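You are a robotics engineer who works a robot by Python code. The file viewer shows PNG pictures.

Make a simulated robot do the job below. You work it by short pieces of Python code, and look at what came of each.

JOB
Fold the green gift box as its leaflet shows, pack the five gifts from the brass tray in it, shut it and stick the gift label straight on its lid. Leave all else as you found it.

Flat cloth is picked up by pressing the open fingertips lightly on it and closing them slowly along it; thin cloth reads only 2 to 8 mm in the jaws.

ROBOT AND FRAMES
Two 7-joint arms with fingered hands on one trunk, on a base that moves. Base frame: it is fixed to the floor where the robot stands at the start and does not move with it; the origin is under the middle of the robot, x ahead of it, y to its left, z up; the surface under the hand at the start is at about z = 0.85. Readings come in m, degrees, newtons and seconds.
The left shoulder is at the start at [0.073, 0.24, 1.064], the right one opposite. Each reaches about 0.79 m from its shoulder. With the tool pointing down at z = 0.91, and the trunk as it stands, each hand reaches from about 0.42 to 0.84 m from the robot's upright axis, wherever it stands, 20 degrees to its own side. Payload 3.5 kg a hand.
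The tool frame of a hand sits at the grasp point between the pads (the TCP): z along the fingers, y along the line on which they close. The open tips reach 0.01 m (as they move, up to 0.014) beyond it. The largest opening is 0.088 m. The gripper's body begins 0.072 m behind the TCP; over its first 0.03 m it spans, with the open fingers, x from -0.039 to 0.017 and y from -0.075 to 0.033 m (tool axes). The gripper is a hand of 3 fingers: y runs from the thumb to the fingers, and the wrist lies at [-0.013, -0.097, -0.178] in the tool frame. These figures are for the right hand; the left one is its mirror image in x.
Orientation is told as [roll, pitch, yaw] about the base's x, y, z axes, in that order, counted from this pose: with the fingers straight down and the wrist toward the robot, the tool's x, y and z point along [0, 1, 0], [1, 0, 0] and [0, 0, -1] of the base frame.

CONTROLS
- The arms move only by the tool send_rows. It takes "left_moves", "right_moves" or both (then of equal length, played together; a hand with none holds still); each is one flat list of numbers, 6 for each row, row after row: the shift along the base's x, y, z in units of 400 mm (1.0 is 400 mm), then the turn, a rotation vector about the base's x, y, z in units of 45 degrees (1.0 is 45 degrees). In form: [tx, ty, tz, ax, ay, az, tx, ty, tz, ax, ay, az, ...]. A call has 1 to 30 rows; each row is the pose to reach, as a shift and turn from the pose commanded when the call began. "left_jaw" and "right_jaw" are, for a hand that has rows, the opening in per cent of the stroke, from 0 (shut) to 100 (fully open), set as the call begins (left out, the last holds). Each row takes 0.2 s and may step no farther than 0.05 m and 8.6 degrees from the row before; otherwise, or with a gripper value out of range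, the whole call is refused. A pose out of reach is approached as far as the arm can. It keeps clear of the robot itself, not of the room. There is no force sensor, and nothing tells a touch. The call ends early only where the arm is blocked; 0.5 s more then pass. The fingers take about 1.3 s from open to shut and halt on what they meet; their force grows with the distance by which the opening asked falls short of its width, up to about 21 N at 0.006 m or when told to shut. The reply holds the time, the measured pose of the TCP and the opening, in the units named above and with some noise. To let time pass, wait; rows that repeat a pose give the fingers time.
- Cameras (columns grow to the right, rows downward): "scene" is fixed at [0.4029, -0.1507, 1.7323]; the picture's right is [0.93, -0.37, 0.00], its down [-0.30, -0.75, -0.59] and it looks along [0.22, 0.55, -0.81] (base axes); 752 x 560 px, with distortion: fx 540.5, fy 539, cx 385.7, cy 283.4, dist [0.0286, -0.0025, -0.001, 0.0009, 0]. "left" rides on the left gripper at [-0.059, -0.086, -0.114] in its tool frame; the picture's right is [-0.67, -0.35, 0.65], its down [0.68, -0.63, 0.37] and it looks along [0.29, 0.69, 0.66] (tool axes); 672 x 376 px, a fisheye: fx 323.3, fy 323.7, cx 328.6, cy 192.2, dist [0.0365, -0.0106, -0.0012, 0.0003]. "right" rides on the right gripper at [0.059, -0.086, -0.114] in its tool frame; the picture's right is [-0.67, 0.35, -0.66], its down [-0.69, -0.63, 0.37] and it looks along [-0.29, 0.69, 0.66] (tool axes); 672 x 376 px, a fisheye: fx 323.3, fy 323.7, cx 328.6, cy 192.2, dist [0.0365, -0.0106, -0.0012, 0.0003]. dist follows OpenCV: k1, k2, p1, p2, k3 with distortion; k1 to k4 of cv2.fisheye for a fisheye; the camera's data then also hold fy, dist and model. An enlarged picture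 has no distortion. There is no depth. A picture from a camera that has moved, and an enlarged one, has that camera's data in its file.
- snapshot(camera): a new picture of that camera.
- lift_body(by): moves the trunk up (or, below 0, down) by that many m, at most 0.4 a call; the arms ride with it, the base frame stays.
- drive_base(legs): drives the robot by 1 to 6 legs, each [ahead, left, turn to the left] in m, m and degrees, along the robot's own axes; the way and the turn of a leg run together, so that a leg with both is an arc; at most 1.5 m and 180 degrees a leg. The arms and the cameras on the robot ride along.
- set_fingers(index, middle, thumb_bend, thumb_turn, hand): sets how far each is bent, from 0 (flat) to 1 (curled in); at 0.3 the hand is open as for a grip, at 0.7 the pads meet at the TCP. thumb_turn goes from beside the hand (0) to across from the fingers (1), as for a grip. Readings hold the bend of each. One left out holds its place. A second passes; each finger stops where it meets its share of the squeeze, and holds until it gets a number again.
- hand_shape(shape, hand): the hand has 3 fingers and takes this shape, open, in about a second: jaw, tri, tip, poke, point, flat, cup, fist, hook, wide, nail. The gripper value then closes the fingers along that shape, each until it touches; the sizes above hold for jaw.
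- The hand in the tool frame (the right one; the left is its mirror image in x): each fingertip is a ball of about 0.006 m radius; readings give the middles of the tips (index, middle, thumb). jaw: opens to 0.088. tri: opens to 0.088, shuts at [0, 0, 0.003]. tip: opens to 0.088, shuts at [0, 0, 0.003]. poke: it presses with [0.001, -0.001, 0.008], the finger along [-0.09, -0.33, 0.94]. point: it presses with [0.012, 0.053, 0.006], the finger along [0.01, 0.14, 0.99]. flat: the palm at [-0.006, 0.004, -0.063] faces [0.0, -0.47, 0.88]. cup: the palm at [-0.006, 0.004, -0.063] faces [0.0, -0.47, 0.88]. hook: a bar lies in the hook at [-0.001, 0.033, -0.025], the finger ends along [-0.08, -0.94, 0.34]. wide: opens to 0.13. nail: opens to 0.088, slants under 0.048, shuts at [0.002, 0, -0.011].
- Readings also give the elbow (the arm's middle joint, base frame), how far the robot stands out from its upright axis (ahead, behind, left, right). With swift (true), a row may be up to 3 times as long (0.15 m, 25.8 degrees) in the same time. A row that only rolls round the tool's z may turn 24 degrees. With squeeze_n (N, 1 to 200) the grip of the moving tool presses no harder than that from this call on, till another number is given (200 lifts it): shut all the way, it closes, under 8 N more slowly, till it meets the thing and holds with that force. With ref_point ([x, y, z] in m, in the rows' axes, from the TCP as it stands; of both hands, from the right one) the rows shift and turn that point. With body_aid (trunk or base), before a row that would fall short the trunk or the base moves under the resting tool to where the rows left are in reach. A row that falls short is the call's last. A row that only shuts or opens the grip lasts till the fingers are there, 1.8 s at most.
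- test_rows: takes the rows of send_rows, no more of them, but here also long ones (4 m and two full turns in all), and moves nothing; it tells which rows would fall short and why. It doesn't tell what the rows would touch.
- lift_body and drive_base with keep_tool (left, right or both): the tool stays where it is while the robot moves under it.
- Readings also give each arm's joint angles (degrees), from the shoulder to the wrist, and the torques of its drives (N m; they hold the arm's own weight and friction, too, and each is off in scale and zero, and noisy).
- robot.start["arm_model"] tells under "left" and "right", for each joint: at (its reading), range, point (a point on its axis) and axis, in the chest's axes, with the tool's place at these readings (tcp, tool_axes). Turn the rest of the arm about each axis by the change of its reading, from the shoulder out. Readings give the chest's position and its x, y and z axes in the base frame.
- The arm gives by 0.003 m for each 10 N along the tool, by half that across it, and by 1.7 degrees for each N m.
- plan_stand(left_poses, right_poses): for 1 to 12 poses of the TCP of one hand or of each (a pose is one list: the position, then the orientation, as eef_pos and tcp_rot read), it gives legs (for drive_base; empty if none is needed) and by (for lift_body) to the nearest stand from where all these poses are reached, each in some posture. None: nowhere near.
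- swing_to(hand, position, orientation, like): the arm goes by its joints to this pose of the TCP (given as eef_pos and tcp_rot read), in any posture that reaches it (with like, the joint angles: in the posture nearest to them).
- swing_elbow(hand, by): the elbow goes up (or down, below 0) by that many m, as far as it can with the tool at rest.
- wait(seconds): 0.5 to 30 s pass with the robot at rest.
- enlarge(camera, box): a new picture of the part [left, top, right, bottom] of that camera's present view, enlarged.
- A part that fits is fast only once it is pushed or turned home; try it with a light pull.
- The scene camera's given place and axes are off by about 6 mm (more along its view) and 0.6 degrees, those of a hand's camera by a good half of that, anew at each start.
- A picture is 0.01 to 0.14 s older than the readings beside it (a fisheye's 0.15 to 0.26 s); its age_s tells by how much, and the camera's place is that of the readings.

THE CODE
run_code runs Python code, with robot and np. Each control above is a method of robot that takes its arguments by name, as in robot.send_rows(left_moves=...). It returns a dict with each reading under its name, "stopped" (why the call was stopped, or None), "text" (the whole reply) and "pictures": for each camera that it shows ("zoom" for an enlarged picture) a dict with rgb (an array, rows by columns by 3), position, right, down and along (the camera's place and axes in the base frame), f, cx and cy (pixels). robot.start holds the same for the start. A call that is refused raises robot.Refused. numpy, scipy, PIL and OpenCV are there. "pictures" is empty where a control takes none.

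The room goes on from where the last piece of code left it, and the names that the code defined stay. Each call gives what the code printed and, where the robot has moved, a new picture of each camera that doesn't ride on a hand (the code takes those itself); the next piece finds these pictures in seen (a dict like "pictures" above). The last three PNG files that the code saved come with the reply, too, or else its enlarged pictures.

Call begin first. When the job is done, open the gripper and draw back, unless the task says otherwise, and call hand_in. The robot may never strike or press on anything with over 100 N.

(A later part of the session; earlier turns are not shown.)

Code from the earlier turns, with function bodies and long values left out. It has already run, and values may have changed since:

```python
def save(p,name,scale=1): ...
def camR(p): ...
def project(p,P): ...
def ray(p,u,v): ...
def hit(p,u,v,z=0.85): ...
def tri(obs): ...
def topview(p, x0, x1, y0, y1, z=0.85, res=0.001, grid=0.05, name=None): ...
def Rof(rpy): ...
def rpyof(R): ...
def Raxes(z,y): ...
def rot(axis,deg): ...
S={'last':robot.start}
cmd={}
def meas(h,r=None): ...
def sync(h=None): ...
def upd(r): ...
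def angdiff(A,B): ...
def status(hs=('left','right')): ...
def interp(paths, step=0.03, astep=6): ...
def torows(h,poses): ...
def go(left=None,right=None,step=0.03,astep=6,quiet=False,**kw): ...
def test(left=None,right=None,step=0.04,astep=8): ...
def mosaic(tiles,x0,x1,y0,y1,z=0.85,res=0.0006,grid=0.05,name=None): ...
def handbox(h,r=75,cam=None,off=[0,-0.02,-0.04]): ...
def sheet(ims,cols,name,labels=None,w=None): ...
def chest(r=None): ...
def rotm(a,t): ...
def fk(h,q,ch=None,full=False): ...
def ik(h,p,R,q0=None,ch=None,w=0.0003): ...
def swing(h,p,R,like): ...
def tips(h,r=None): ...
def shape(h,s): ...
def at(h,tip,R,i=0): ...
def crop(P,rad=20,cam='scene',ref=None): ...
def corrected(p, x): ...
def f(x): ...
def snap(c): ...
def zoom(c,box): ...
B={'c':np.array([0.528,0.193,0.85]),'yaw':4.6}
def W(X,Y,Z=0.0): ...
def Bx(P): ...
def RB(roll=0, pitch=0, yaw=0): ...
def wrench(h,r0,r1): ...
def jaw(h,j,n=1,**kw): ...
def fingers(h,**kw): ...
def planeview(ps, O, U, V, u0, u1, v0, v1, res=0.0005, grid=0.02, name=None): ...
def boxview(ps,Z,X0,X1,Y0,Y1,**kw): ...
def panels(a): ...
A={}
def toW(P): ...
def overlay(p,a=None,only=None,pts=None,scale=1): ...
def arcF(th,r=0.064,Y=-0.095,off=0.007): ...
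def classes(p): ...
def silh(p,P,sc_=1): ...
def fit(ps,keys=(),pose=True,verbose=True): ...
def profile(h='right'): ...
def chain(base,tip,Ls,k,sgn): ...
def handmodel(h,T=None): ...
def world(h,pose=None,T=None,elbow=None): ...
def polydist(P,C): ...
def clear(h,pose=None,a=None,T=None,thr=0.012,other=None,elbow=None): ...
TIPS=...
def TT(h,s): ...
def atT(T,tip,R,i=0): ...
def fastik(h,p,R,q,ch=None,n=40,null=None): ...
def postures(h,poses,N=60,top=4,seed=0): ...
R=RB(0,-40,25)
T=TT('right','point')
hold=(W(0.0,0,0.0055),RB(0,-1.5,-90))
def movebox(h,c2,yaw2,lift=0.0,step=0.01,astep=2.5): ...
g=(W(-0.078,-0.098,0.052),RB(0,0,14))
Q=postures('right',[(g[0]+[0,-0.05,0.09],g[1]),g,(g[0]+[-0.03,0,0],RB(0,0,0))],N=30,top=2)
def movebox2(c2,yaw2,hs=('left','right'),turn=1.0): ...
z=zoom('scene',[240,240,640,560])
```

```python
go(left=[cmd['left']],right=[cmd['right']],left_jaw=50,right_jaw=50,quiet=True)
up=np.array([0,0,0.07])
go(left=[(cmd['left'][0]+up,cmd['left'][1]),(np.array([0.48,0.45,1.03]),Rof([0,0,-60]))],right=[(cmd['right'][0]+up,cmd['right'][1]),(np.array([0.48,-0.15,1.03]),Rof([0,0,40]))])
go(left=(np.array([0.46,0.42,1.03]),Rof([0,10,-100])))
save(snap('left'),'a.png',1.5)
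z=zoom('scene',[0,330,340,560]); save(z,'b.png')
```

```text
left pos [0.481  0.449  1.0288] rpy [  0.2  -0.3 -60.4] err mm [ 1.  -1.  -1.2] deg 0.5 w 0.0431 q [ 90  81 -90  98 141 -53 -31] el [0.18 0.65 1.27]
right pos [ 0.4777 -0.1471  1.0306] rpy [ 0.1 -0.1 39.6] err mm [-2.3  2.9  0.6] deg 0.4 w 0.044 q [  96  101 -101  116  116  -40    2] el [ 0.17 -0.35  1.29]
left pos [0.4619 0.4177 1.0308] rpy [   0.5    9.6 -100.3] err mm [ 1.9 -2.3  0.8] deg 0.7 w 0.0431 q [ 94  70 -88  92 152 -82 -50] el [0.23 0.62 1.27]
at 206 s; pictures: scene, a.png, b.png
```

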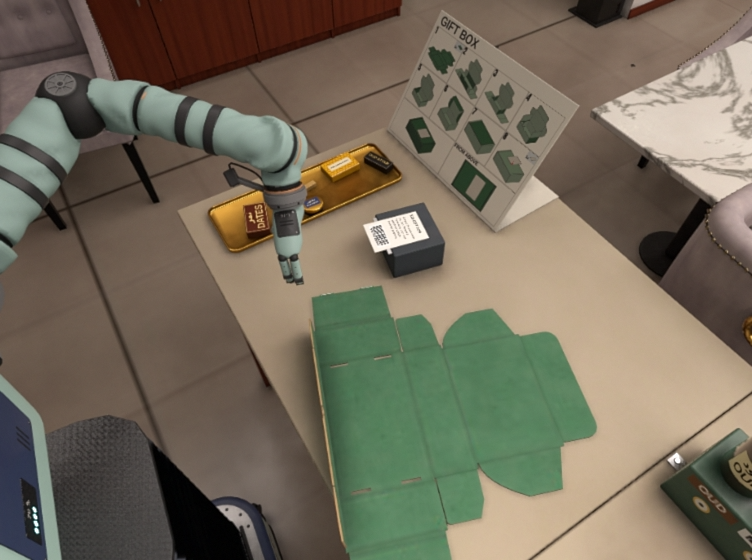

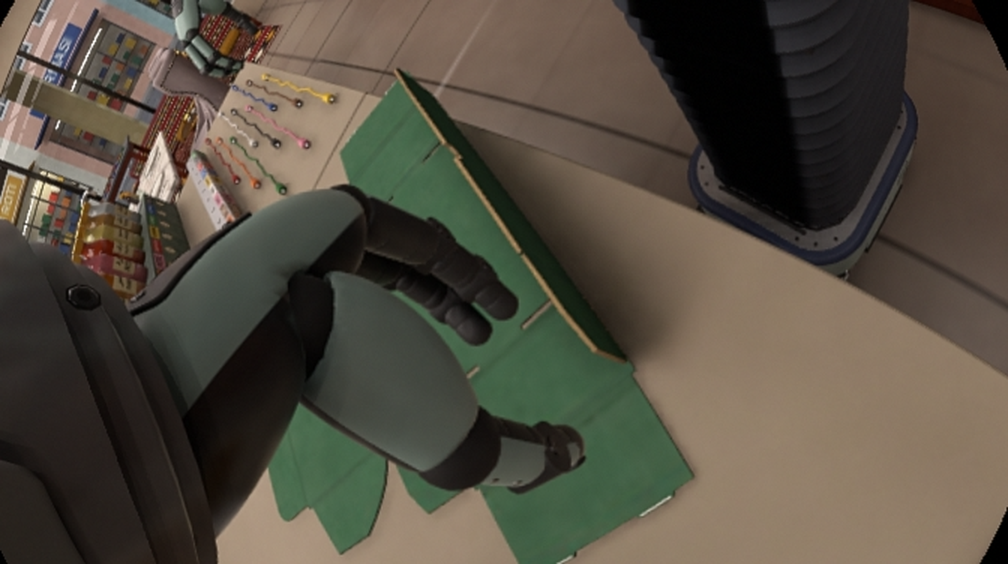

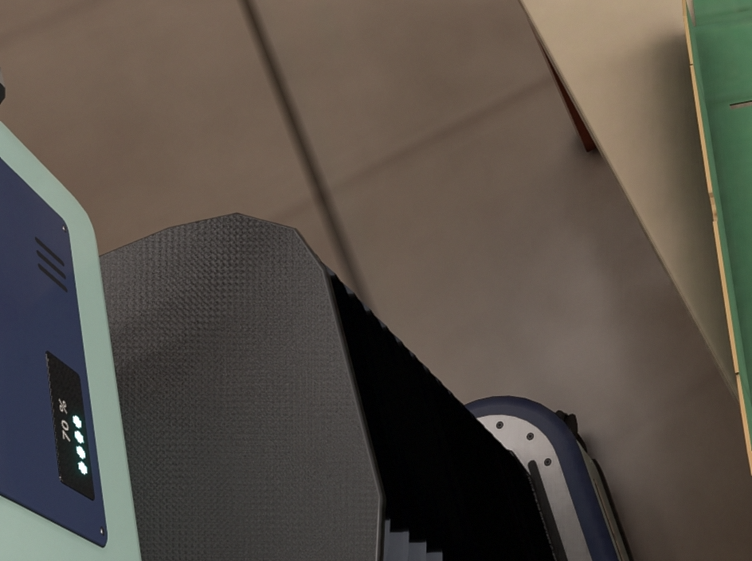

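```python
go(left=(np.array([0.44,0.42,1.05]),Rof([0,0,-55])),right=(np.array([0.45,-0.15,1.05]),Rof([0,0,45])))
r=upd(robot.drive_base(legs=[[0.085,-0.01,0]])); print(r['stopped'],r['robot x, y, heading']); 
r=upd(robot.lift_body(by=-0.05)); print(r['stopped'],r['chest position']); sync(); status()
def mind(h,pose,a,T,names,skip=()):
    C,Rd,N=world(h,pose,T); P=panels(a); k=np.array([n not in skip for n in N])
    return min((polydist(toW(P[n]),C[k])-Rd[k]-0.001).min() for n in names)
Yax=W(0,1)-W(0,0); Xax=W(1,0)-W(0,0)
a={'F':90,'B':126}
for nm in ('jaw','point','shut'):
    T=TT('left',nm); res=[]
    for X in np.arange(-0.03,0.05,0.01):
        for yaw in (-90,-75,-60,-45,-30):
            for tilt in (0,10,20,30,35,40):
                Rr=RB(0,0,yaw); Rr=rot(Rr[:,1] if nm!='point' else Yax,-tilt*(1 if nm=='point' else -1))@Rr
                ps=(W(X,0,0.008)-Rr@(T[0] if nm=='point' else np.array([0,0,0.002])),Rr)
                res.append((mind('left',ps,a,T,['F','FL','B','BL','Lid','DL','Tuck']),X,yaw,tilt))
    res.sort(reverse=True); print(nm,[tuple(np.round(x,3).tolist()) for x in res[:6]])
```

```text
left pos [0.4404 0.4192 1.0489] rpy [  0.2   0.1 -55.2] err mm [ 0.4 -0.8 -1.1] deg 0.3 w 0.0431 q [ 95  87 -92 113 129 -48 -12] el [0.15 0.66 1.29]
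right pos [ 0.4485 -0.1478  1.0519] rpy [ 0.2 -0.1 44.6] err mm [-1.5  2.2  1.9] deg 0.5 w 0.044 q [ 97 106 -99 120 123 -45  -5] el [ 0.14 -0.36  1.3 ]
None [0.087, 0.1505, 4.9]
None [0.1025, 0.1512, 1.1448]
left pos [0.5244 0.4165 1.0007] rpy [  0.2   0.2 -55.2] err mm [0. 0. 0.] deg 0.0 w 0.0431 q [ 69  87 -55 117 123 -62   0] el [0.25 0.67 1.18]
right pos [ 0.5356 -0.1509  1.001 ] rpy [ 0.2 -0.1 44.7] err mm [0. 0. 0.] deg 0.0 w 0.044 q [ 70 111 -68 123 125 -46  -4] el [ 0.23 -0.36  1.24]
jaw [(0.006, -0.01, -30.0, 20.0), (0.004, 0.02, -60.0, 35.0), (0.004, 0.01, -60.0, 30.0), (0.003, 0.03, -75.0, 40.0), (0.003, 0.01, -90.0, 40.0), (0.003, 0.01, -75.0, 35.0)]
point [(0.003, 0.0, -90.0, 40.0), (0.003, 0.01, -75.0, 30.0), (0.003, 0.03, -30.0, 10.0), (0.002, 0.01, -45.0, 10.0), (0.002, 0.02, -75.0, 35.0), (0.002, 0.0, -30.0, 0.0)]
shut [(0.007, 0.02, -60.0, 35.0), (0.007, -0.01, -30.0, 20.0), (0.006, -0.02, -30.0, 20.0), (0.004, 0.0, -30.0, 30.0), (0.004, 0.01, -60.0, 30.0), (0.004, 0.03, -60.0, 40.0)]
at 211 s; pictures: scene
```

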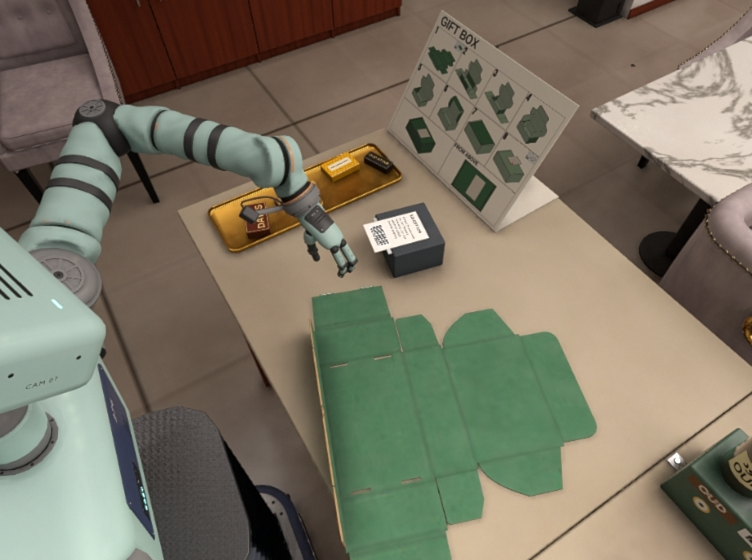

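```python
def seat(h,pose,depth=0.0035,start=0.03):
    p,Rr=pose
    go(**{h:[(p+[0,0,0.11],Rr),(p+[0,0,0.012],Rr)]},quiet=True); r0=S['last']
    go(**{h:(p-[0,0,depth],Rr)},quiet=True); print(h,'seated',np.round(wrench(h,r0,S['last']),1),np.round(Bx(tips(h)),4).tolist())
jaw('left',70)
Rl=RB(0,-1,-35); seat('left',(W(0.015,-0.03,0.0105),Rl),0.004)
shape('right','nail'); jaw('right',45); fingers('right',index=1,middle=1); upd(robot.wait(seconds=2))
T=np.array(S['last']['right_fingertips']); print(T); TIPS['thookc']=T.copy()
R=RB(0,-3,75)
path=[atT(T,W(0.235,-0.197,0.08),R,2),atT(T,W(0.235,-0.197,0.016),R,2)]
Q=postures('right',path+[atT(T,W(0.2,-0.165,0.1),rot(Yax,-30)@R,2)],N=30,top=2)
print(test(right=path))
```

```text
left seated [-2.   3.6 21.2] [[0.0453, -0.0549, 0.0104], [0.0532, -0.0429, 0.0107], [-0.0124, -0.0079, 0.0102]]
[[ 0.0048 -0.004  -0.0493]
 [-0.0084 -0.0059 -0.0482]
 [ 0.0003 -0.0267 -0.011 ]]
margin 44 [ 62  50 -36  69 114 -80 -18] -> [ 50  56 -35 103  74 -57  -7] el [ 0.42 -0.24  1.06] [ 0.38 -0.28  1.04]
margin 43 [ 61  49 -34  69 113 -81 -18] -> [ 49  55 -33 103  74 -58  -8] el [ 0.42 -0.23  1.06] [ 0.38 -0.28  1.03]
every row is in reach
right fingertips at the last pose, as now bent (base frame): [[0.716, -0.033, 0.905], [0.727, -0.04, 0.904], [0.712, -0.053, 0.866]]
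at 223 s; pictures: scene
```

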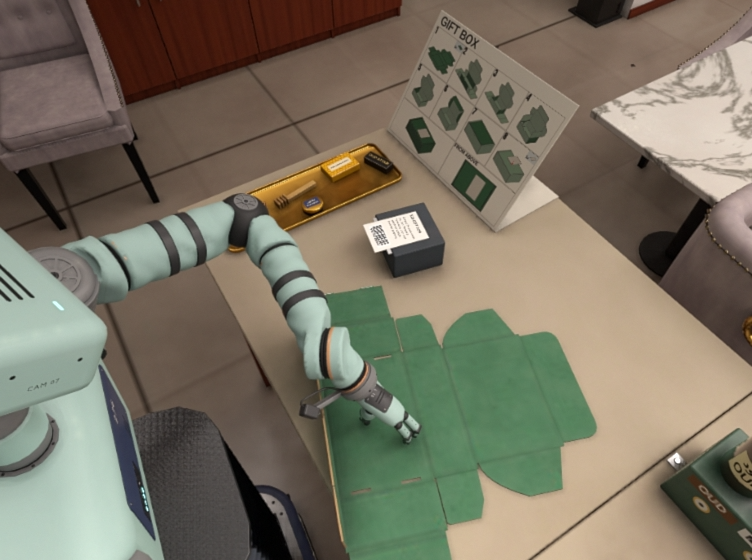

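```python
go(left=(cmd['left'][0]+[0,0,0.002],cmd['left'][1]),quiet=True)
def probe(h,d,maxd,F=2.5,st=0.001,verbose=True):
    d=np.array(d,float); d/=np.linalg.norm(d); p,Rr=cmd[h]
    go(**{h:(p+d*st,Rr)},quiet=True); r0=S['last']
    for k in range(2,int(round(maxd/st))+1):
        if not go(**{h:(p+d*st*k,Rr)},quiet=True): return None
        f=wrench(h,r0,S['last'])
        if verbose: print(k,np.round(f,1),np.round(Bx(tips(h)[[0,2]])*1000,1).tolist())
        if -f@d>F: return True
    return False
go(right=path)
probe('right',[0,0,-1],0.012)
P=tips('right')[2]
sheet([crop(P,25),crop(P,22,'left'),crop(P,50,'right')],3,'a.png',w=600)
```

```text
right pos [ 0.7236 -0.0293  0.8561] rpy [-0.2 -3.1 65.2] err mm [ 2.2 -0.4 -0.3] deg 0.2 w 0.0287 q [ 68  55 -64  66 127 -58 -35] el [ 0.43 -0.24  1.09]
2 [ 0.5  0.2 -0.6] [[238.6, -175.0, 51.6], [237.8, -196.1, 12.1]]
3 [ 0.6  0.4 -0.9] [[238.8, -175.3, 51.4], [237.9, -196.4, 11.9]]
4 [ 0.6  0.1 -0.5] [[238.8, -175.6, 50.9], [238.0, -196.7, 11.4]]
5 [ 0.3 -0.2 -0.1] [[237.7, -175.7, 50.6], [236.9, -196.8, 11.1]]
6 [ 0.5  0.3 -0.8] [[239.0, -174.7, 49.2], [238.0, -195.8, 9.7]]
7 [ 0.3 -0.2  0.1] [[238.9, -174.9, 48.7], [238.1, -196.0, 9.2]]
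8 [ 1.1  0.1 -0.8] [[238.0, -174.6, 46.7], [237.1, -195.7, 7.2]]
9 [ 0.7  0.1 -0.6] [[237.4, -174.5, 46.0], [236.6, -195.6, 6.5]]
10 [ 0.7  0.3 -0.2] [[238.9, -174.0, 46.0], [237.3, -194.1, 5.6]]
11 [0.9 0.4 0.2] [[238.8, -174.1, 45.9], [237.3, -194.3, 5.5]]
12 [ 1.6 -0.3  3.8] [[236.8, -174.2, 46.0], [236.6, -195.2, 7.8]]
at 233 s; pictures: scene, a.png
```

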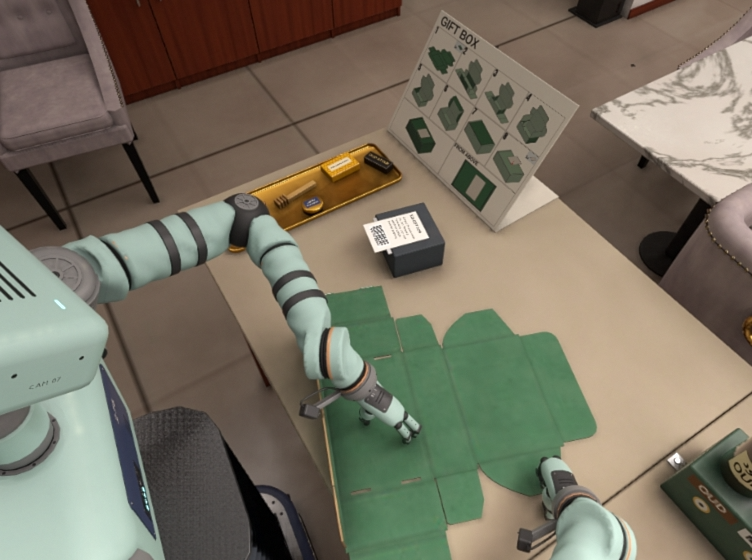

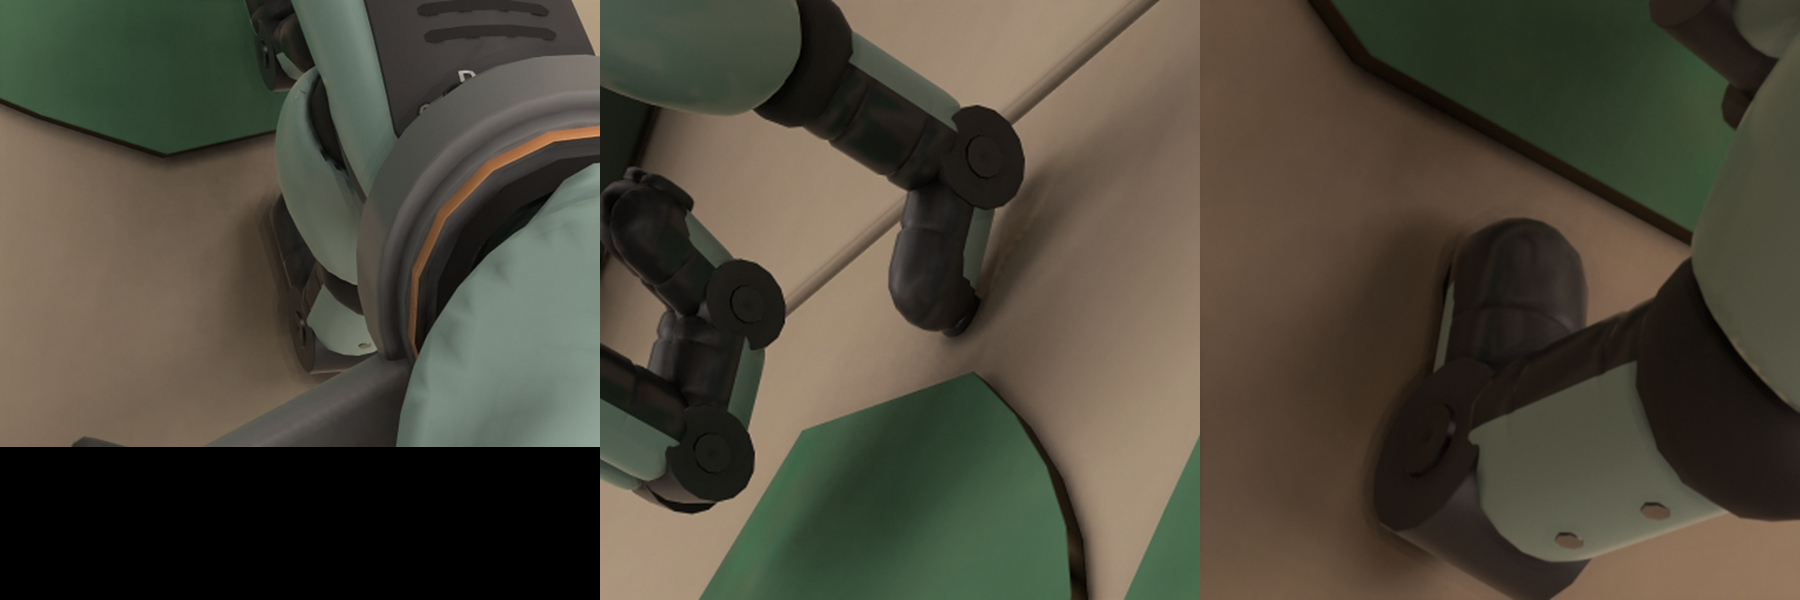

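```python
r0=S['last']; p0=cmd['right'][0].copy(); ims=[]
for d in (0.010,0.015,0.018,0.021,0.024,0.028):
    go(right=(p0+Yax*d,R),step=0.004,quiet=True); P=tips('right')[2]
    print(d,np.round(wrench('right',r0,S['last']),1),np.round(Bx(P)*1000,1),S['last']['right_fingertips'][2])
    ims.append(crop(P,16,'left'))
sheet(ims,3,'a.png',w=450)
```

```text
0.01 [-1.5 -1.  -1.4] [ 238.8 -185.5    6.3] [-0.0007, -0.0262, -0.0115]
0.015 [-1.9 -3.6 -0.6] [ 238.2 -181.9    6.1] [0.0005, -0.0269, -0.0112]
0.018 [-1.6 -3.5 -1.1] [ 237.1 -179.7    5.9] [0.0005, -0.0269, -0.0112]
0.021 [-0.8 -3.9 -1.1] [ 240.  -176.9    5.8] [-0.0019, -0.0271, -0.0107]
0.024 [-1.8 -5.1  0.8] [ 241.2 -173.4    5.7] [-0.0019, -0.0271, -0.0107]
0.028 [-1.5 -4.8  0.7] [ 240.9 -170.8    5.6] [-0.0019, -0.0271, -0.0107]
at 238 s; pictures: scene, a.png
```

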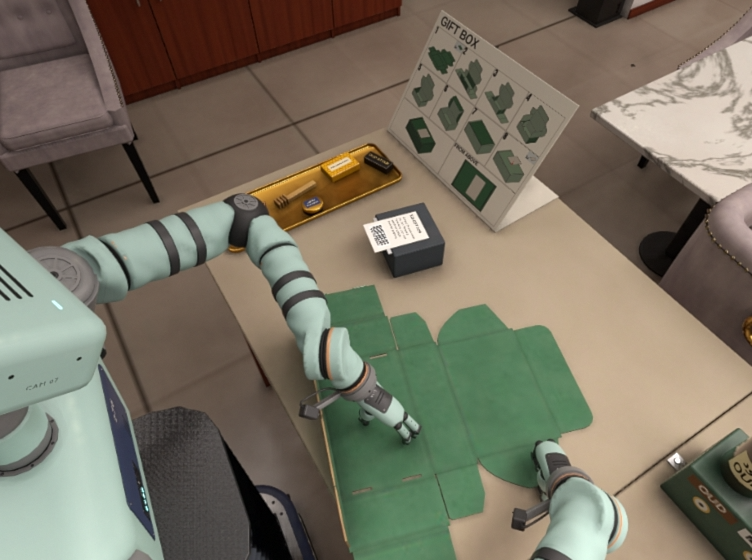

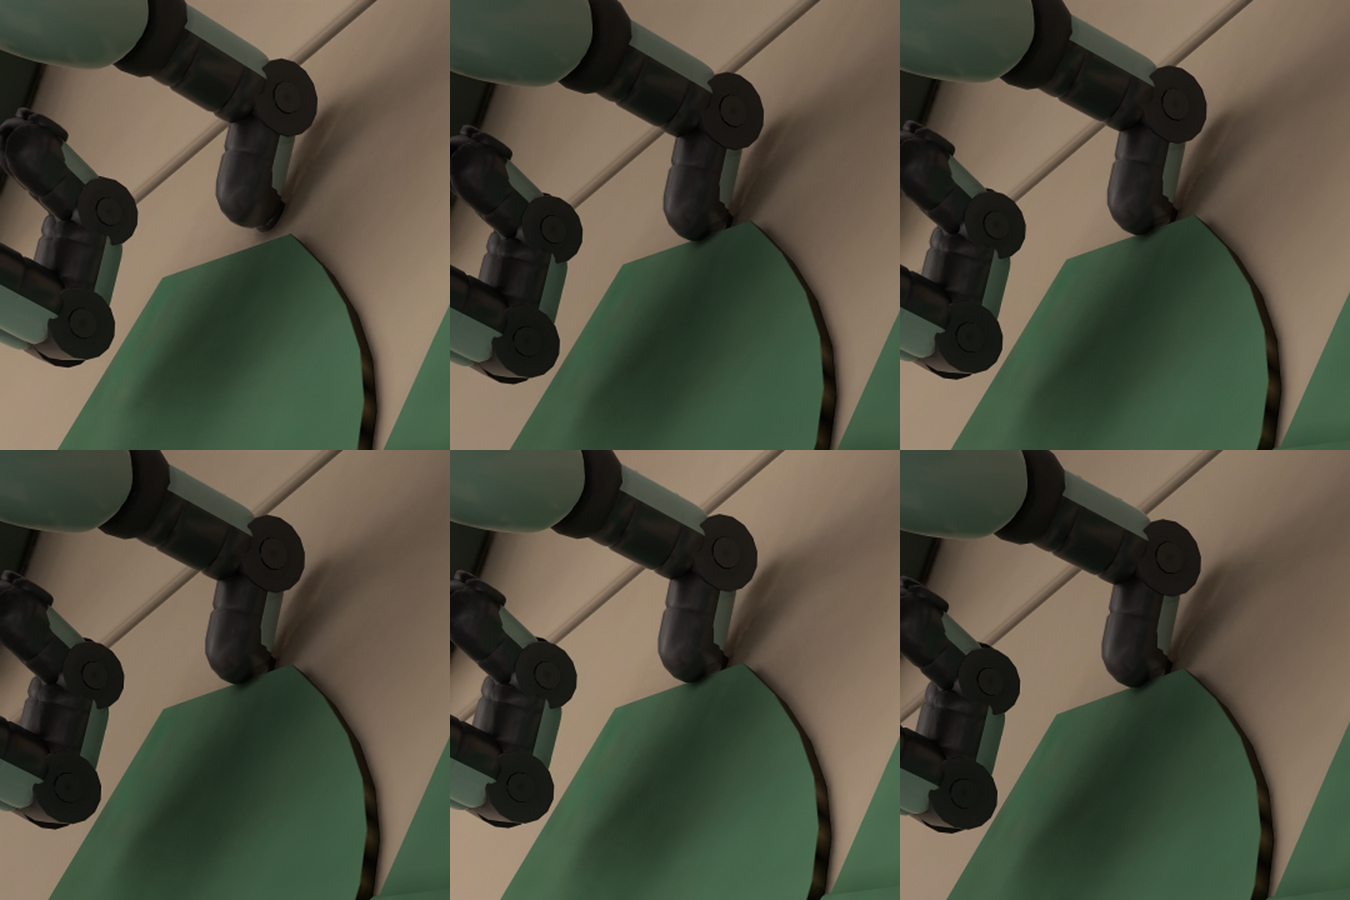

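```python
p1=cmd['right'][0].copy(); ims=[]
for dz,dy in ((0.004,0.0005),(0.008,0.001),(0.014,0.002)):
    go(right=(p1+Yax*dy+[0,0,dz],R),step=0.002,quiet=True); P=tips('right')[2]
    print(dz,np.round(wrench('right',r0,S['last']),1),np.round(Bx(P)*1000,1),S['last']['right_fingertips'][2])
    ims.append(crop(P,20,'left'))
sheet(ims,3,'a.png',w=450)
```

```text
0.004 [-0.8 -2.5 -4.3] [ 240.4 -168.4    7.7] [-0.0019, -0.0271, -0.0107]
0.008 [-0.6 -2.4 -4.9] [ 238.9 -168.5   11.5] [-0.0003, -0.0274, -0.0112]
0.014 [-1.1  0.2 -4.3] [ 236.6 -167.9   18.1] [-0.0003, -0.0274, -0.0112]
at 241 s; pictures: scene, a.png
```

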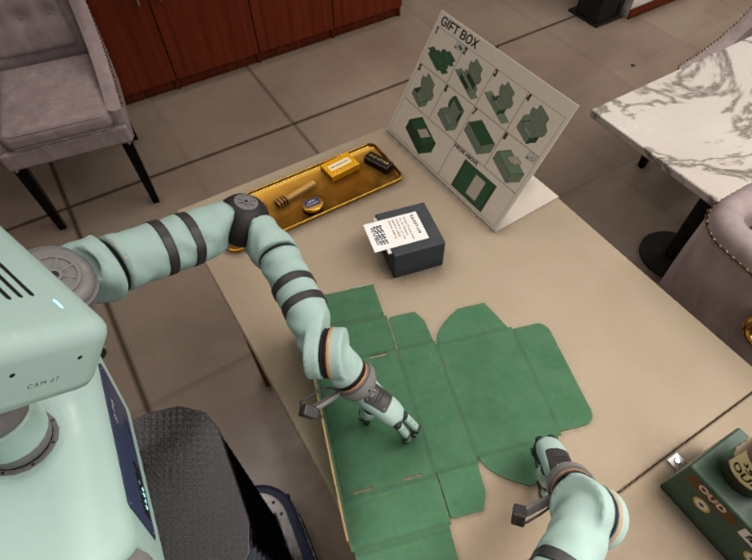

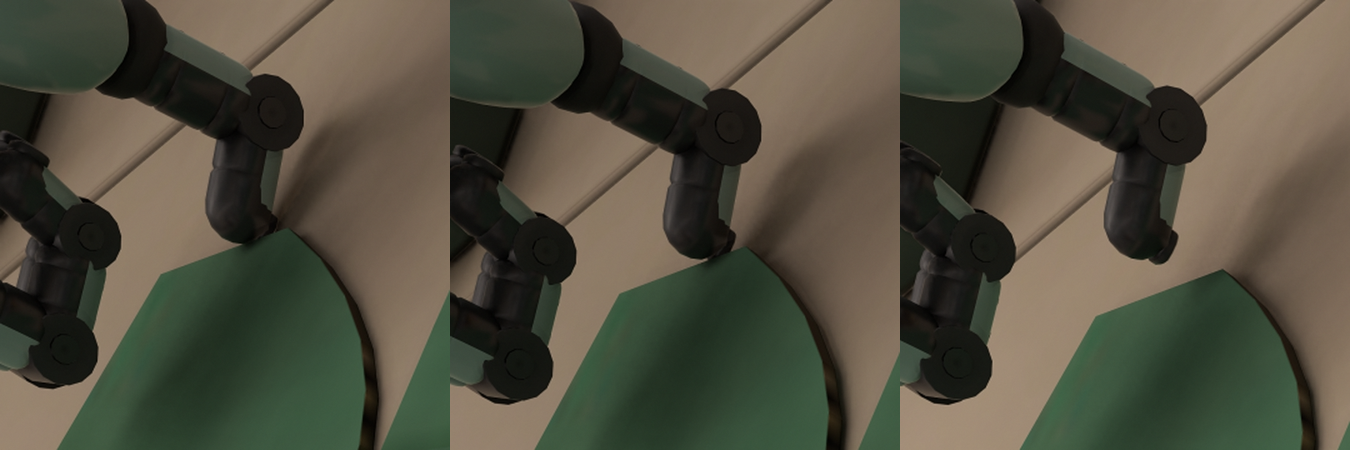

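```python
go(right=(cmd['right'][0]-Yax*0.045+[0,0,0.02],R),quiet=True)
go(left=(cmd['left'][0]+[0,0,0.11],cmd['left'][1]),quiet=True)
z=zoom('scene',[280,260,660,560]); fit(z)
Yax=W(0,1)-W(0,0); Xax=W(1,0)-W(0,0)
jaw('left',50)
g=(W(-0.078,-0.10,0.056),RB(0,0,-5))
print(test(left=[(g[0]+[0,0,0.06],g[1]),g,(g[0]+[0,0,0.08],g[1])]))
go(left=[(g[0]+[0,0,0.06],g[1]),g]); jaw('left',0,2)
go(left=(g[0]+[0,0,0.06]+Xax*0.006,g[1]),step=0.008)
z=zoom('scene',[280,260,660,560]); l=snap('left')
sheet([overlay(z),overlay(l,scale=1.12)],2,'a.png')
```

```text
box [0.51  0.184 0.85 ] yaw -7.2 {'F': 90.0}
every row is in reach
left fingertips at the last pose, as now bent (base frame): [[0.448, 0.084, 0.982], [0.453, 0.097, 0.981], [0.396, 0.1, 0.983]]
left pos [0.4217 0.0951 0.9027] rpy [  0.3  -0.1 -12.4] err mm [ 1.6  0.5 -3.3] deg 0.4 w 0.0435 q [ 100   18  -90  124   81 -109  149] el [0.44 0.38 1.16]
left pos [0.4282 0.0927 0.9646] rpy [  0.3  -0.1 -12.4] err mm [ 2.2 -1.1 -1.4] deg 0.4 w 0.0001 q [ 107   22  -83  125   92 -108  146] el [0.44 0.39 1.21]
at 251 s; pictures: scene, a.png
```

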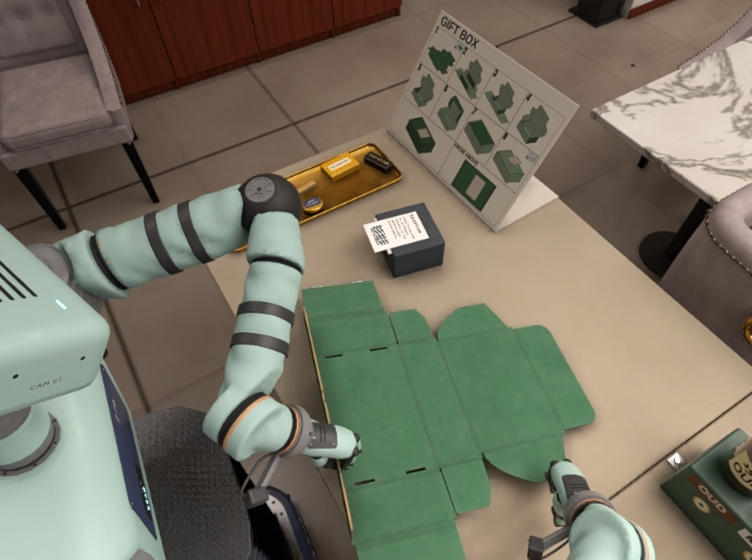

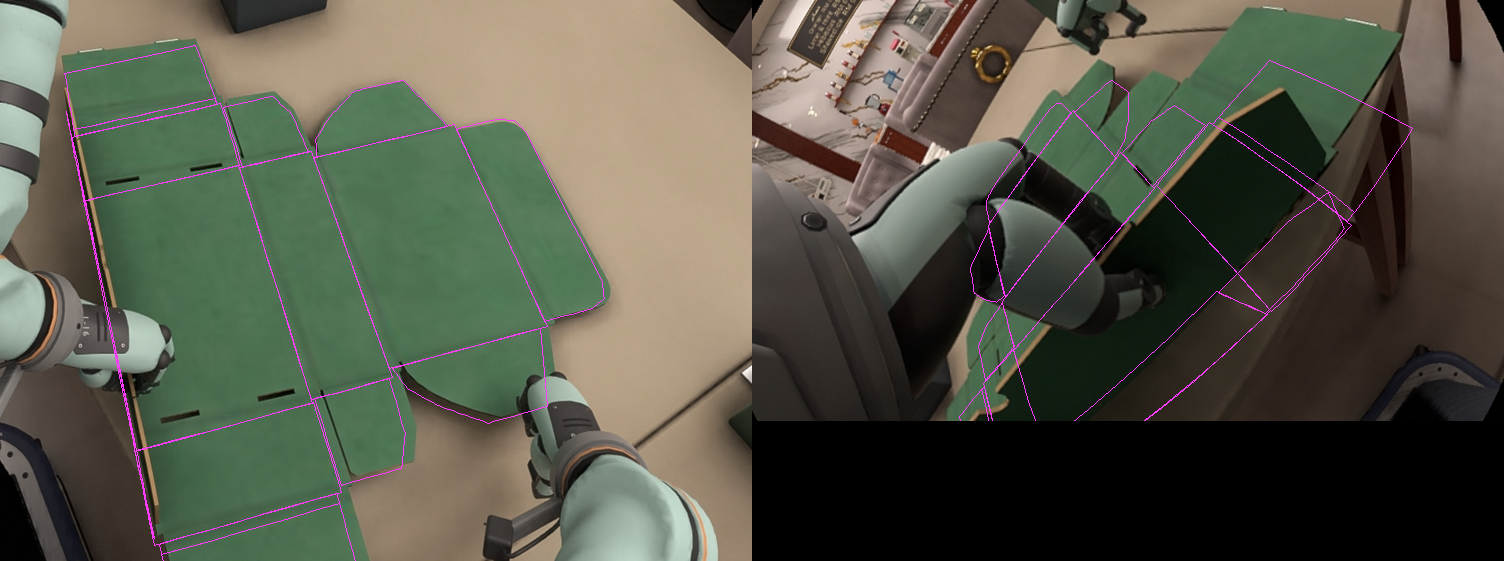

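```python
X,res=tri([(z,500,421),(l,349/1.12,60/1.12)]); print(Bx(X),res,Bx(tips('right')))
sheet([crop(X,35,'left'),snap('right')],2,'a.png')
```

```text
[ 0.2115 -0.1847  0.0581] [0.0028 0.0028] [[ 0.2325 -0.2032  0.0765]
 [ 0.2445 -0.209   0.0753]
 [ 0.2309 -0.2251  0.0372]]
at 251 s; pictures: a.png
```

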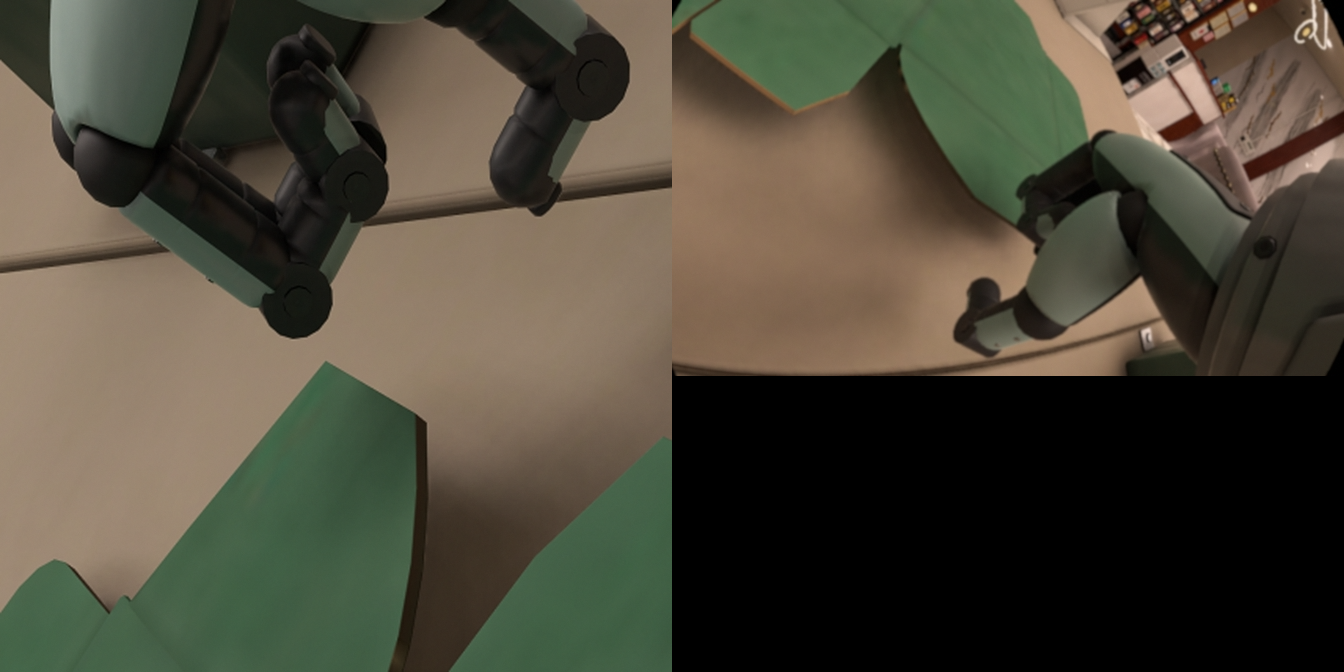

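```python
lz=crop(X,35,'left')
X1,res=tri([(z,500,421),(lz,427,423)]); print(Bx(X1),res)
go(right=atT(T,W(0.235,-0.235,0.065),RB(0,-12,85),2))
fingers('right',index=0,middle=0); upd(robot.wait(seconds=3)); T=np.array(S['last']['right_fingertips']); print(T,Bx(tips('right')))
```

```text
[ 0.2173 -0.1849  0.0365] [0.0017 0.0017]
right pos [ 0.7231 -0.0514  0.91  ] rpy [ -0.2 -12.1  77.8] err mm [ 3.1 -0.5  0.2] deg 0.2 w 0.0288 q [ 68  56 -54  58 146 -76 -50] el [ 0.43 -0.25  1.09]
[[ 0.0094  0.0713 -0.0137]
 [-0.0095  0.0779 -0.0084]
 [ 0.0007 -0.0269 -0.0106]] [[ 0.2372 -0.1394  0.0883]
 [ 0.2567 -0.1336  0.0846]
 [ 0.2376 -0.2352  0.0647]]
at 257 s; pictures: scene, 267_zoom.png
```

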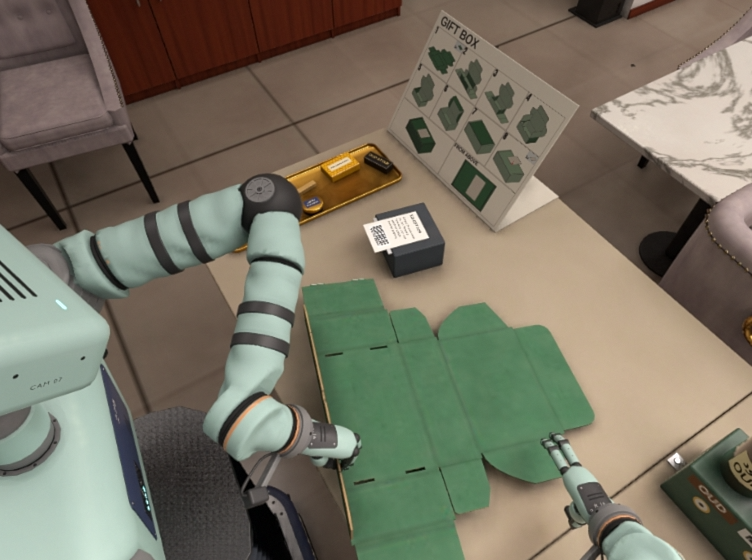

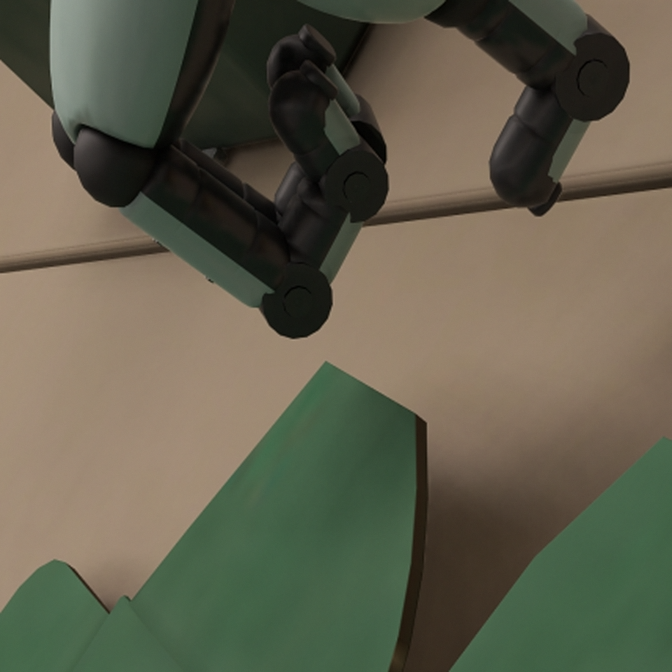

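```python
R=RB(0,-12,88)
go(right=[atT(T,W(0.236,-0.202,0.065),R,2),atT(T,W(0.236,-0.202,0.019),R,2),atT(T,W(0.236,-0.168,0.019),R,2)],step=0.012)
i1=crop(tips('right')[2],35,'left')
go(left=(g[0]+[0,0,0.003],g[1]),step=0.008)
i2=crop(tips('right')[2],35,'left')
jaw('left',50)
go(left=(g[0]+[0,0,0.06],g[1]))
z=zoom('scene',[280,260,660,560]); A['B']=5; fit(z,['B'])
sheet([i1,i2,overlay(z)],3,'a.png',w=600)
```

```text
right pos [0.7307 0.0163 0.8649] rpy [ -0.2 -12.1  81.2] err mm [2.4 0.5 0.7] deg 0.4 w 0.0934 q [ 68  44 -54  50 140 -74 -54] el [ 0.45 -0.2   1.07]
left pos [0.4214 0.0947 0.9079] rpy [  0.3  -0.1 -12.4] err mm [ 1.3  0.1 -1.1] deg 0.4 w 0.0001 q [ 101   19  -89  124   83 -109  149] el [0.44 0.38 1.16]
left pos [0.4216 0.0936 0.9631] rpy [  0.3  -0.1 -12.4] err mm [ 1.5 -1.  -2.9] deg 0.4 w 0.0432 q [ 108   22  -84  126   92 -109  148] el [0.44 0.38 1.21]
box [0.5105 0.184  0.85  ] yaw -6.9 {'F': 90.0, 'B': 6.0}
at 264 s; pictures: scene, a.png
```

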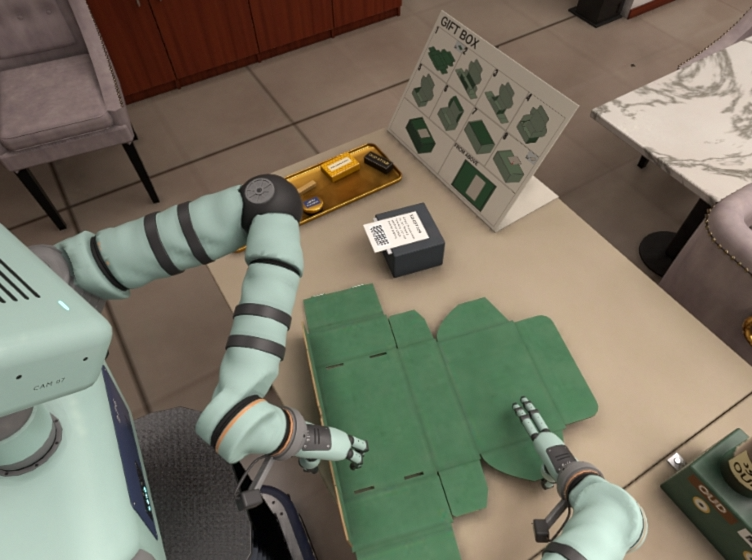

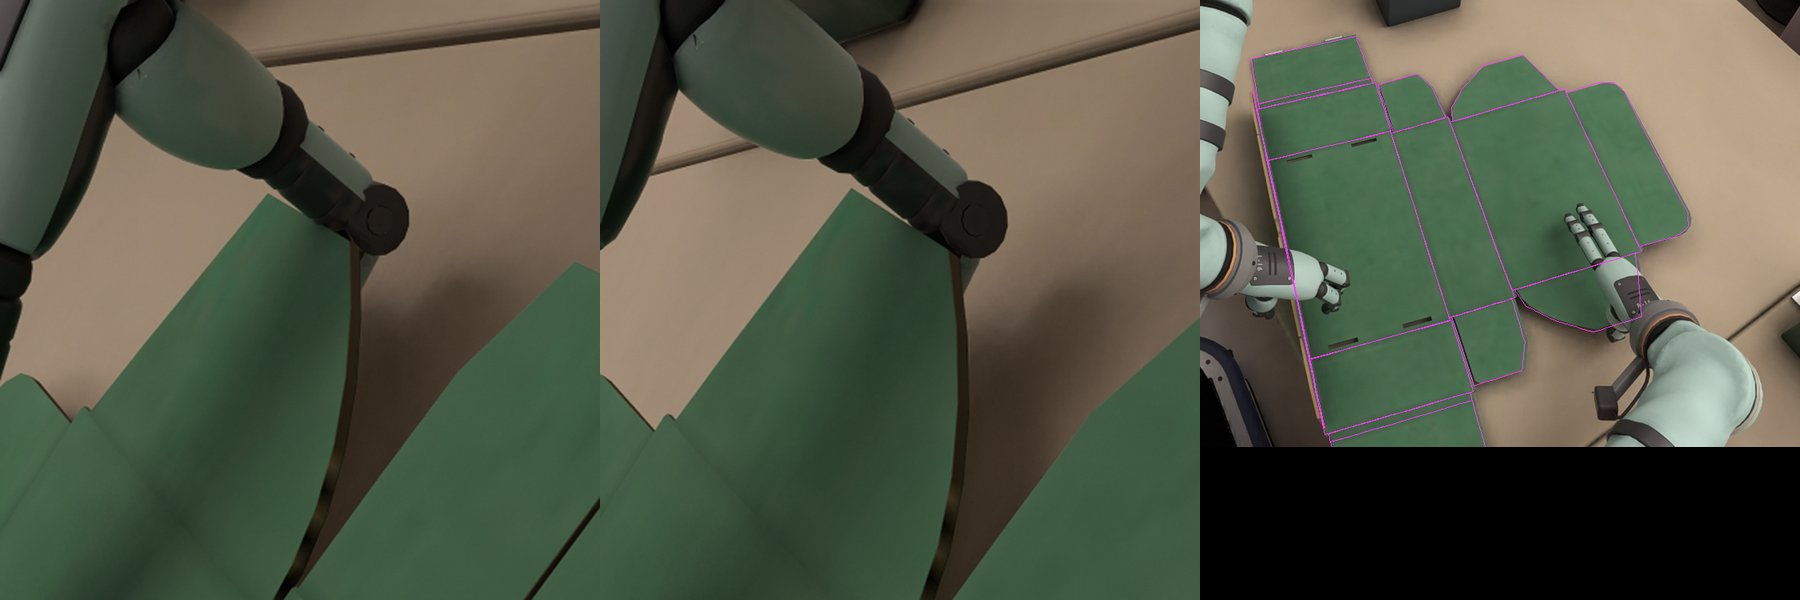

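```python
Yax=W(0,1)-W(0,0); Xax=W(1,0)-W(0,0)
def onpanel(n,x,y,zoff,a):
    M=panels(a)['T'+n]; return toW((M@np.array([x,y,1+zoff,1]))[:3]/1000)
def holdpose(X,Y,yaw,tilt,pitch=-1):
    Rr=RB(0,pitch,yaw); Rr=rot(Rr[:,1],tilt*(1 if yaw<0 else -1))@Rr
    return (W(X,Y,0.0105),Rr)
def st1(th):
    k=min(1,(th-6)/30); a={'F':88,'B':th,'Lid':18*k,'DR':18*k}
    Rr=rot(Yax,-min(th+18*k-6,75)*0.85)@RB(0,-12,88)
    return atT(T,onpanel('DR',236,-164,-7.5,a),Rr,2),a
hp=holdpose(0.02,-0.015,-65,20)
for th in (10,25,40,55,70,80):
    ps,a=st1(th); print(th,clear('right',ps,a,T,other=world('left',hp,TT('left','jaw'))),'|',clear('left',hp,a,TT('left','jaw'),thr=0.02).split('base')[0],mind('left',hp,a,TT('left','jaw'),['F','FL','B','Lid','DL','Tuck']).round(3))
print(test(right=[st1(th)[0] for th in range(10,81,10)]))
print(test(left=[(hp[0]+[0,0,0.11],hp[1]),hp]))
```

```text
10 DR/th3:-3 DR/th2:1 Lid/mid3:6 Lid/idx3:12 |  0.019
25 DR/th3:-1 DR/th2:3 |  0.019
40 DR/th3:1 DR/th2:4 |  0.019
55 DR/th3:0 DR/th2:4 |  0.019
70 DR/th3:1 DR/th2:4 |  0.019
80 DR/th3:1 DR/th2:4 Lid/mid3:11 |  0.019
every row is in reach
right fingertips at the last pose, as now bent (base frame): [[0.543, 0.12, 1.015], [0.556, 0.127, 1.031], [0.562, 0.013, 1.006]]
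every row is in reach
left fingertips at the last pose, as now bent (base frame): [[0.536, 0.139, 0.854], [0.549, 0.143, 0.861], [0.523, 0.194, 0.856]]
at 264 s; pictures: scene
```

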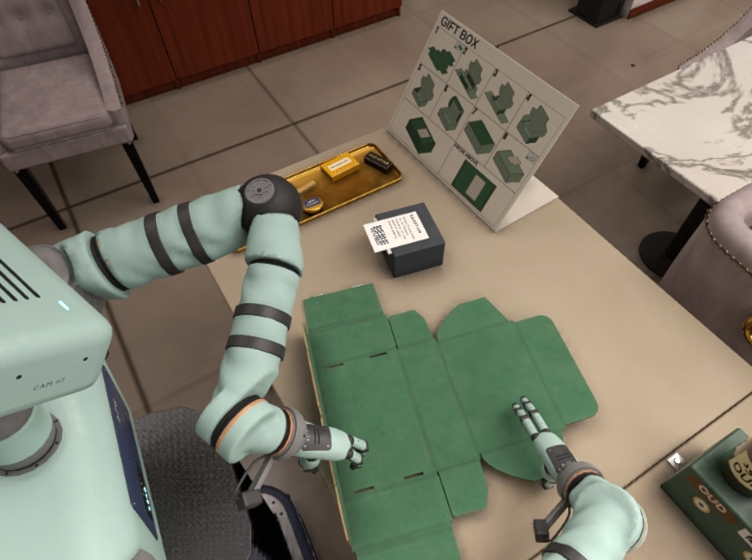

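```python
jaw('left',100)
hp=holdpose(0.02,-0.015,-65,20,pitch=-2.2); hp=(hp[0]+[0,0,0.003],hp[1])
seat('left',hp,0.004)
r0=S['last']
go(right=[st1(th)[0] for th in (15,23,31,40)],step=0.012)
print(wrench('right',r0,S['last']),Bx(tips('left'))[:,2])
A.update(st1(40)[1]); z=zoom('scene',[280,260,660,560]); l=snap('left'); fit(z,['B','Lid'])
sheet([overlay(z),overlay(l,scale=1.12)],2,'a.png')
```

```text
left seated [-2.5  0.8  9.1] [[0.0415, -0.0627, 0.0098], [0.0542, -0.0569, 0.0133], [0.0036, 0.03, 0.0085]]
right pos [0.6713 0.0267 0.9728] rpy [-45.3  -9.9  90.1] err mm [ 2.4 -1.9  0.4] deg 0.3 w 0.0945 q [ 59  72 -54 111  76 -28 -30] el [ 0.37 -0.31  1.11]
[-2.6085 -2.2982 -1.1998] [0.0083 0.0126 0.0091]
box [0.5105 0.1825 0.85  ] yaw -7.4 {'F': 88.0, 'B': 40.5, 'Lid': 10.0, 'DR': 18.0}
at 277 s; pictures: scene, a.png
```

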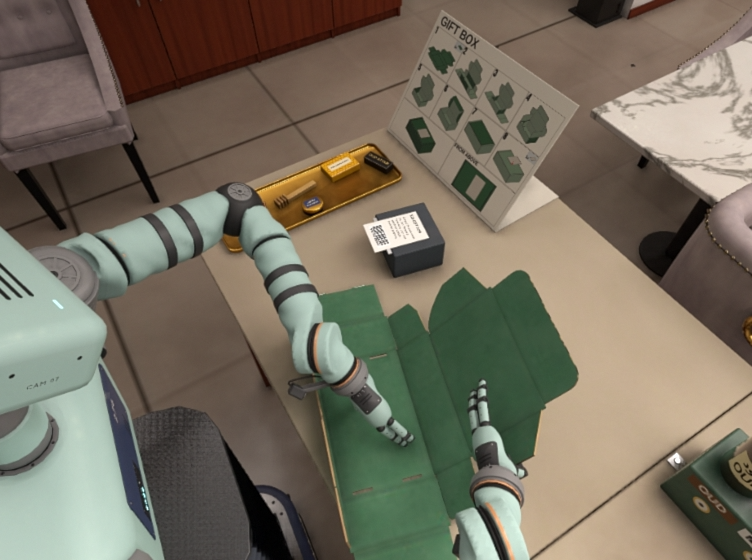

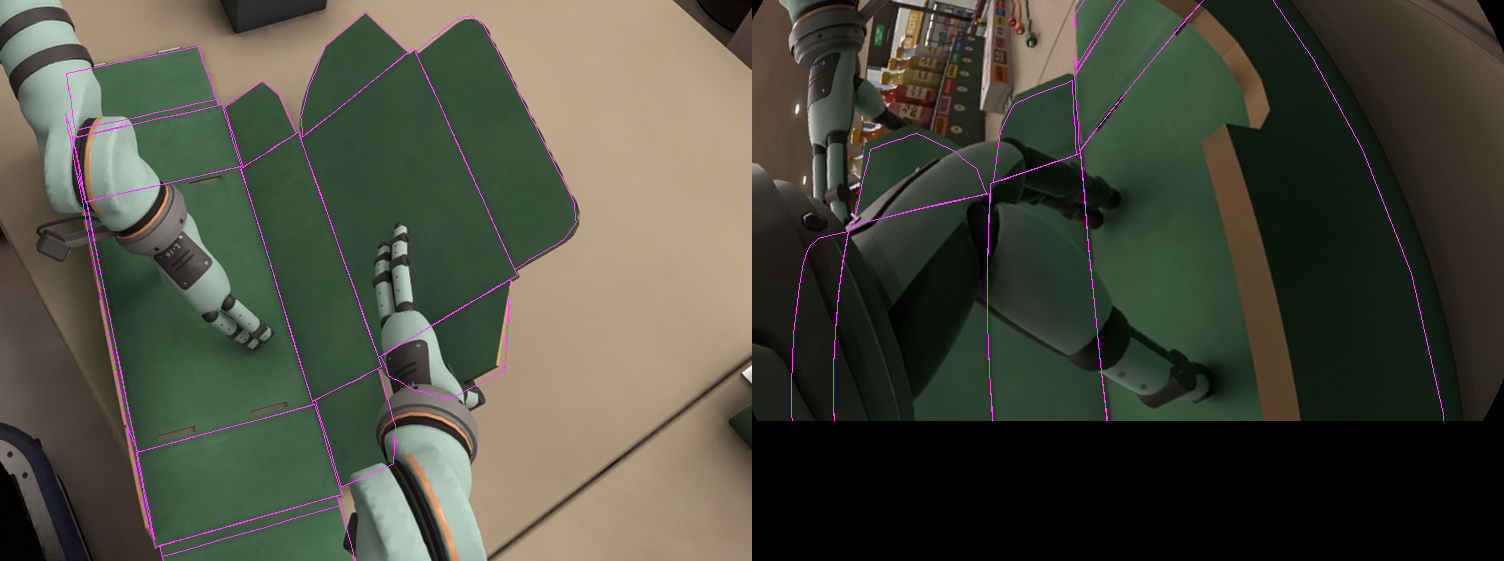

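```python
fit(z,['B','Lid','DR'])
def st1(th,ld=11,dr=30):
    a={'F':88,'B':th,'Lid':ld,'DR':dr}
    Rr=rot(Yax,-min(th+ld,80)*0.85)@RB(0,-12,88)
    return atT(T,onpanel('DR',234,-163,-7.5,a),Rr,2),a
for th in (40,50,62): print(clear('right',*st1(th),T))
go(left=(cmd['left'][0]-[0,0,0.001],cmd['left'][1]),quiet=True)
go(right=[st1(th)[0] for th in (42,49,56,62)],step=0.012)
print(wrench('right',r0,S['last']),Bx(tips('left'))[:,2])
A.update(st1(62)[1]); z=zoom('scene',[280,240,660,560]); fit(z,['B','Lid','DR'])
sheet([overlay(z),snap('right')],2,'a.png')
```

```text
box [0.5105 0.182  0.85  ] yaw -7.4 {'F': 88.0, 'B': 40.5, 'Lid': 10.0, 'DR': 29.5}
DR/th3:0 DR/th2:6
DR/th3:0 DR/th2:6
DR/th3:1 DR/th2:6
right pos [0.6179 0.0375 1.0007] rpy [-62.9  -7.7  92.8] err mm [2.5 1.3 0.7] deg 0.2 w 0.0943 q [ 41  70 -38 130  38 -35 -10] el [ 0.33 -0.33  1.07]
[ 2.3547  1.2482 -2.237 ] [0.0079 0.0123 0.0091]
box [0.5105 0.1825 0.85  ] yaw -7.5 {'F': 88.0, 'B': 60.0, 'Lid': 10.5, 'DR': 36.0}
at 283 s; pictures: scene, a.png
```

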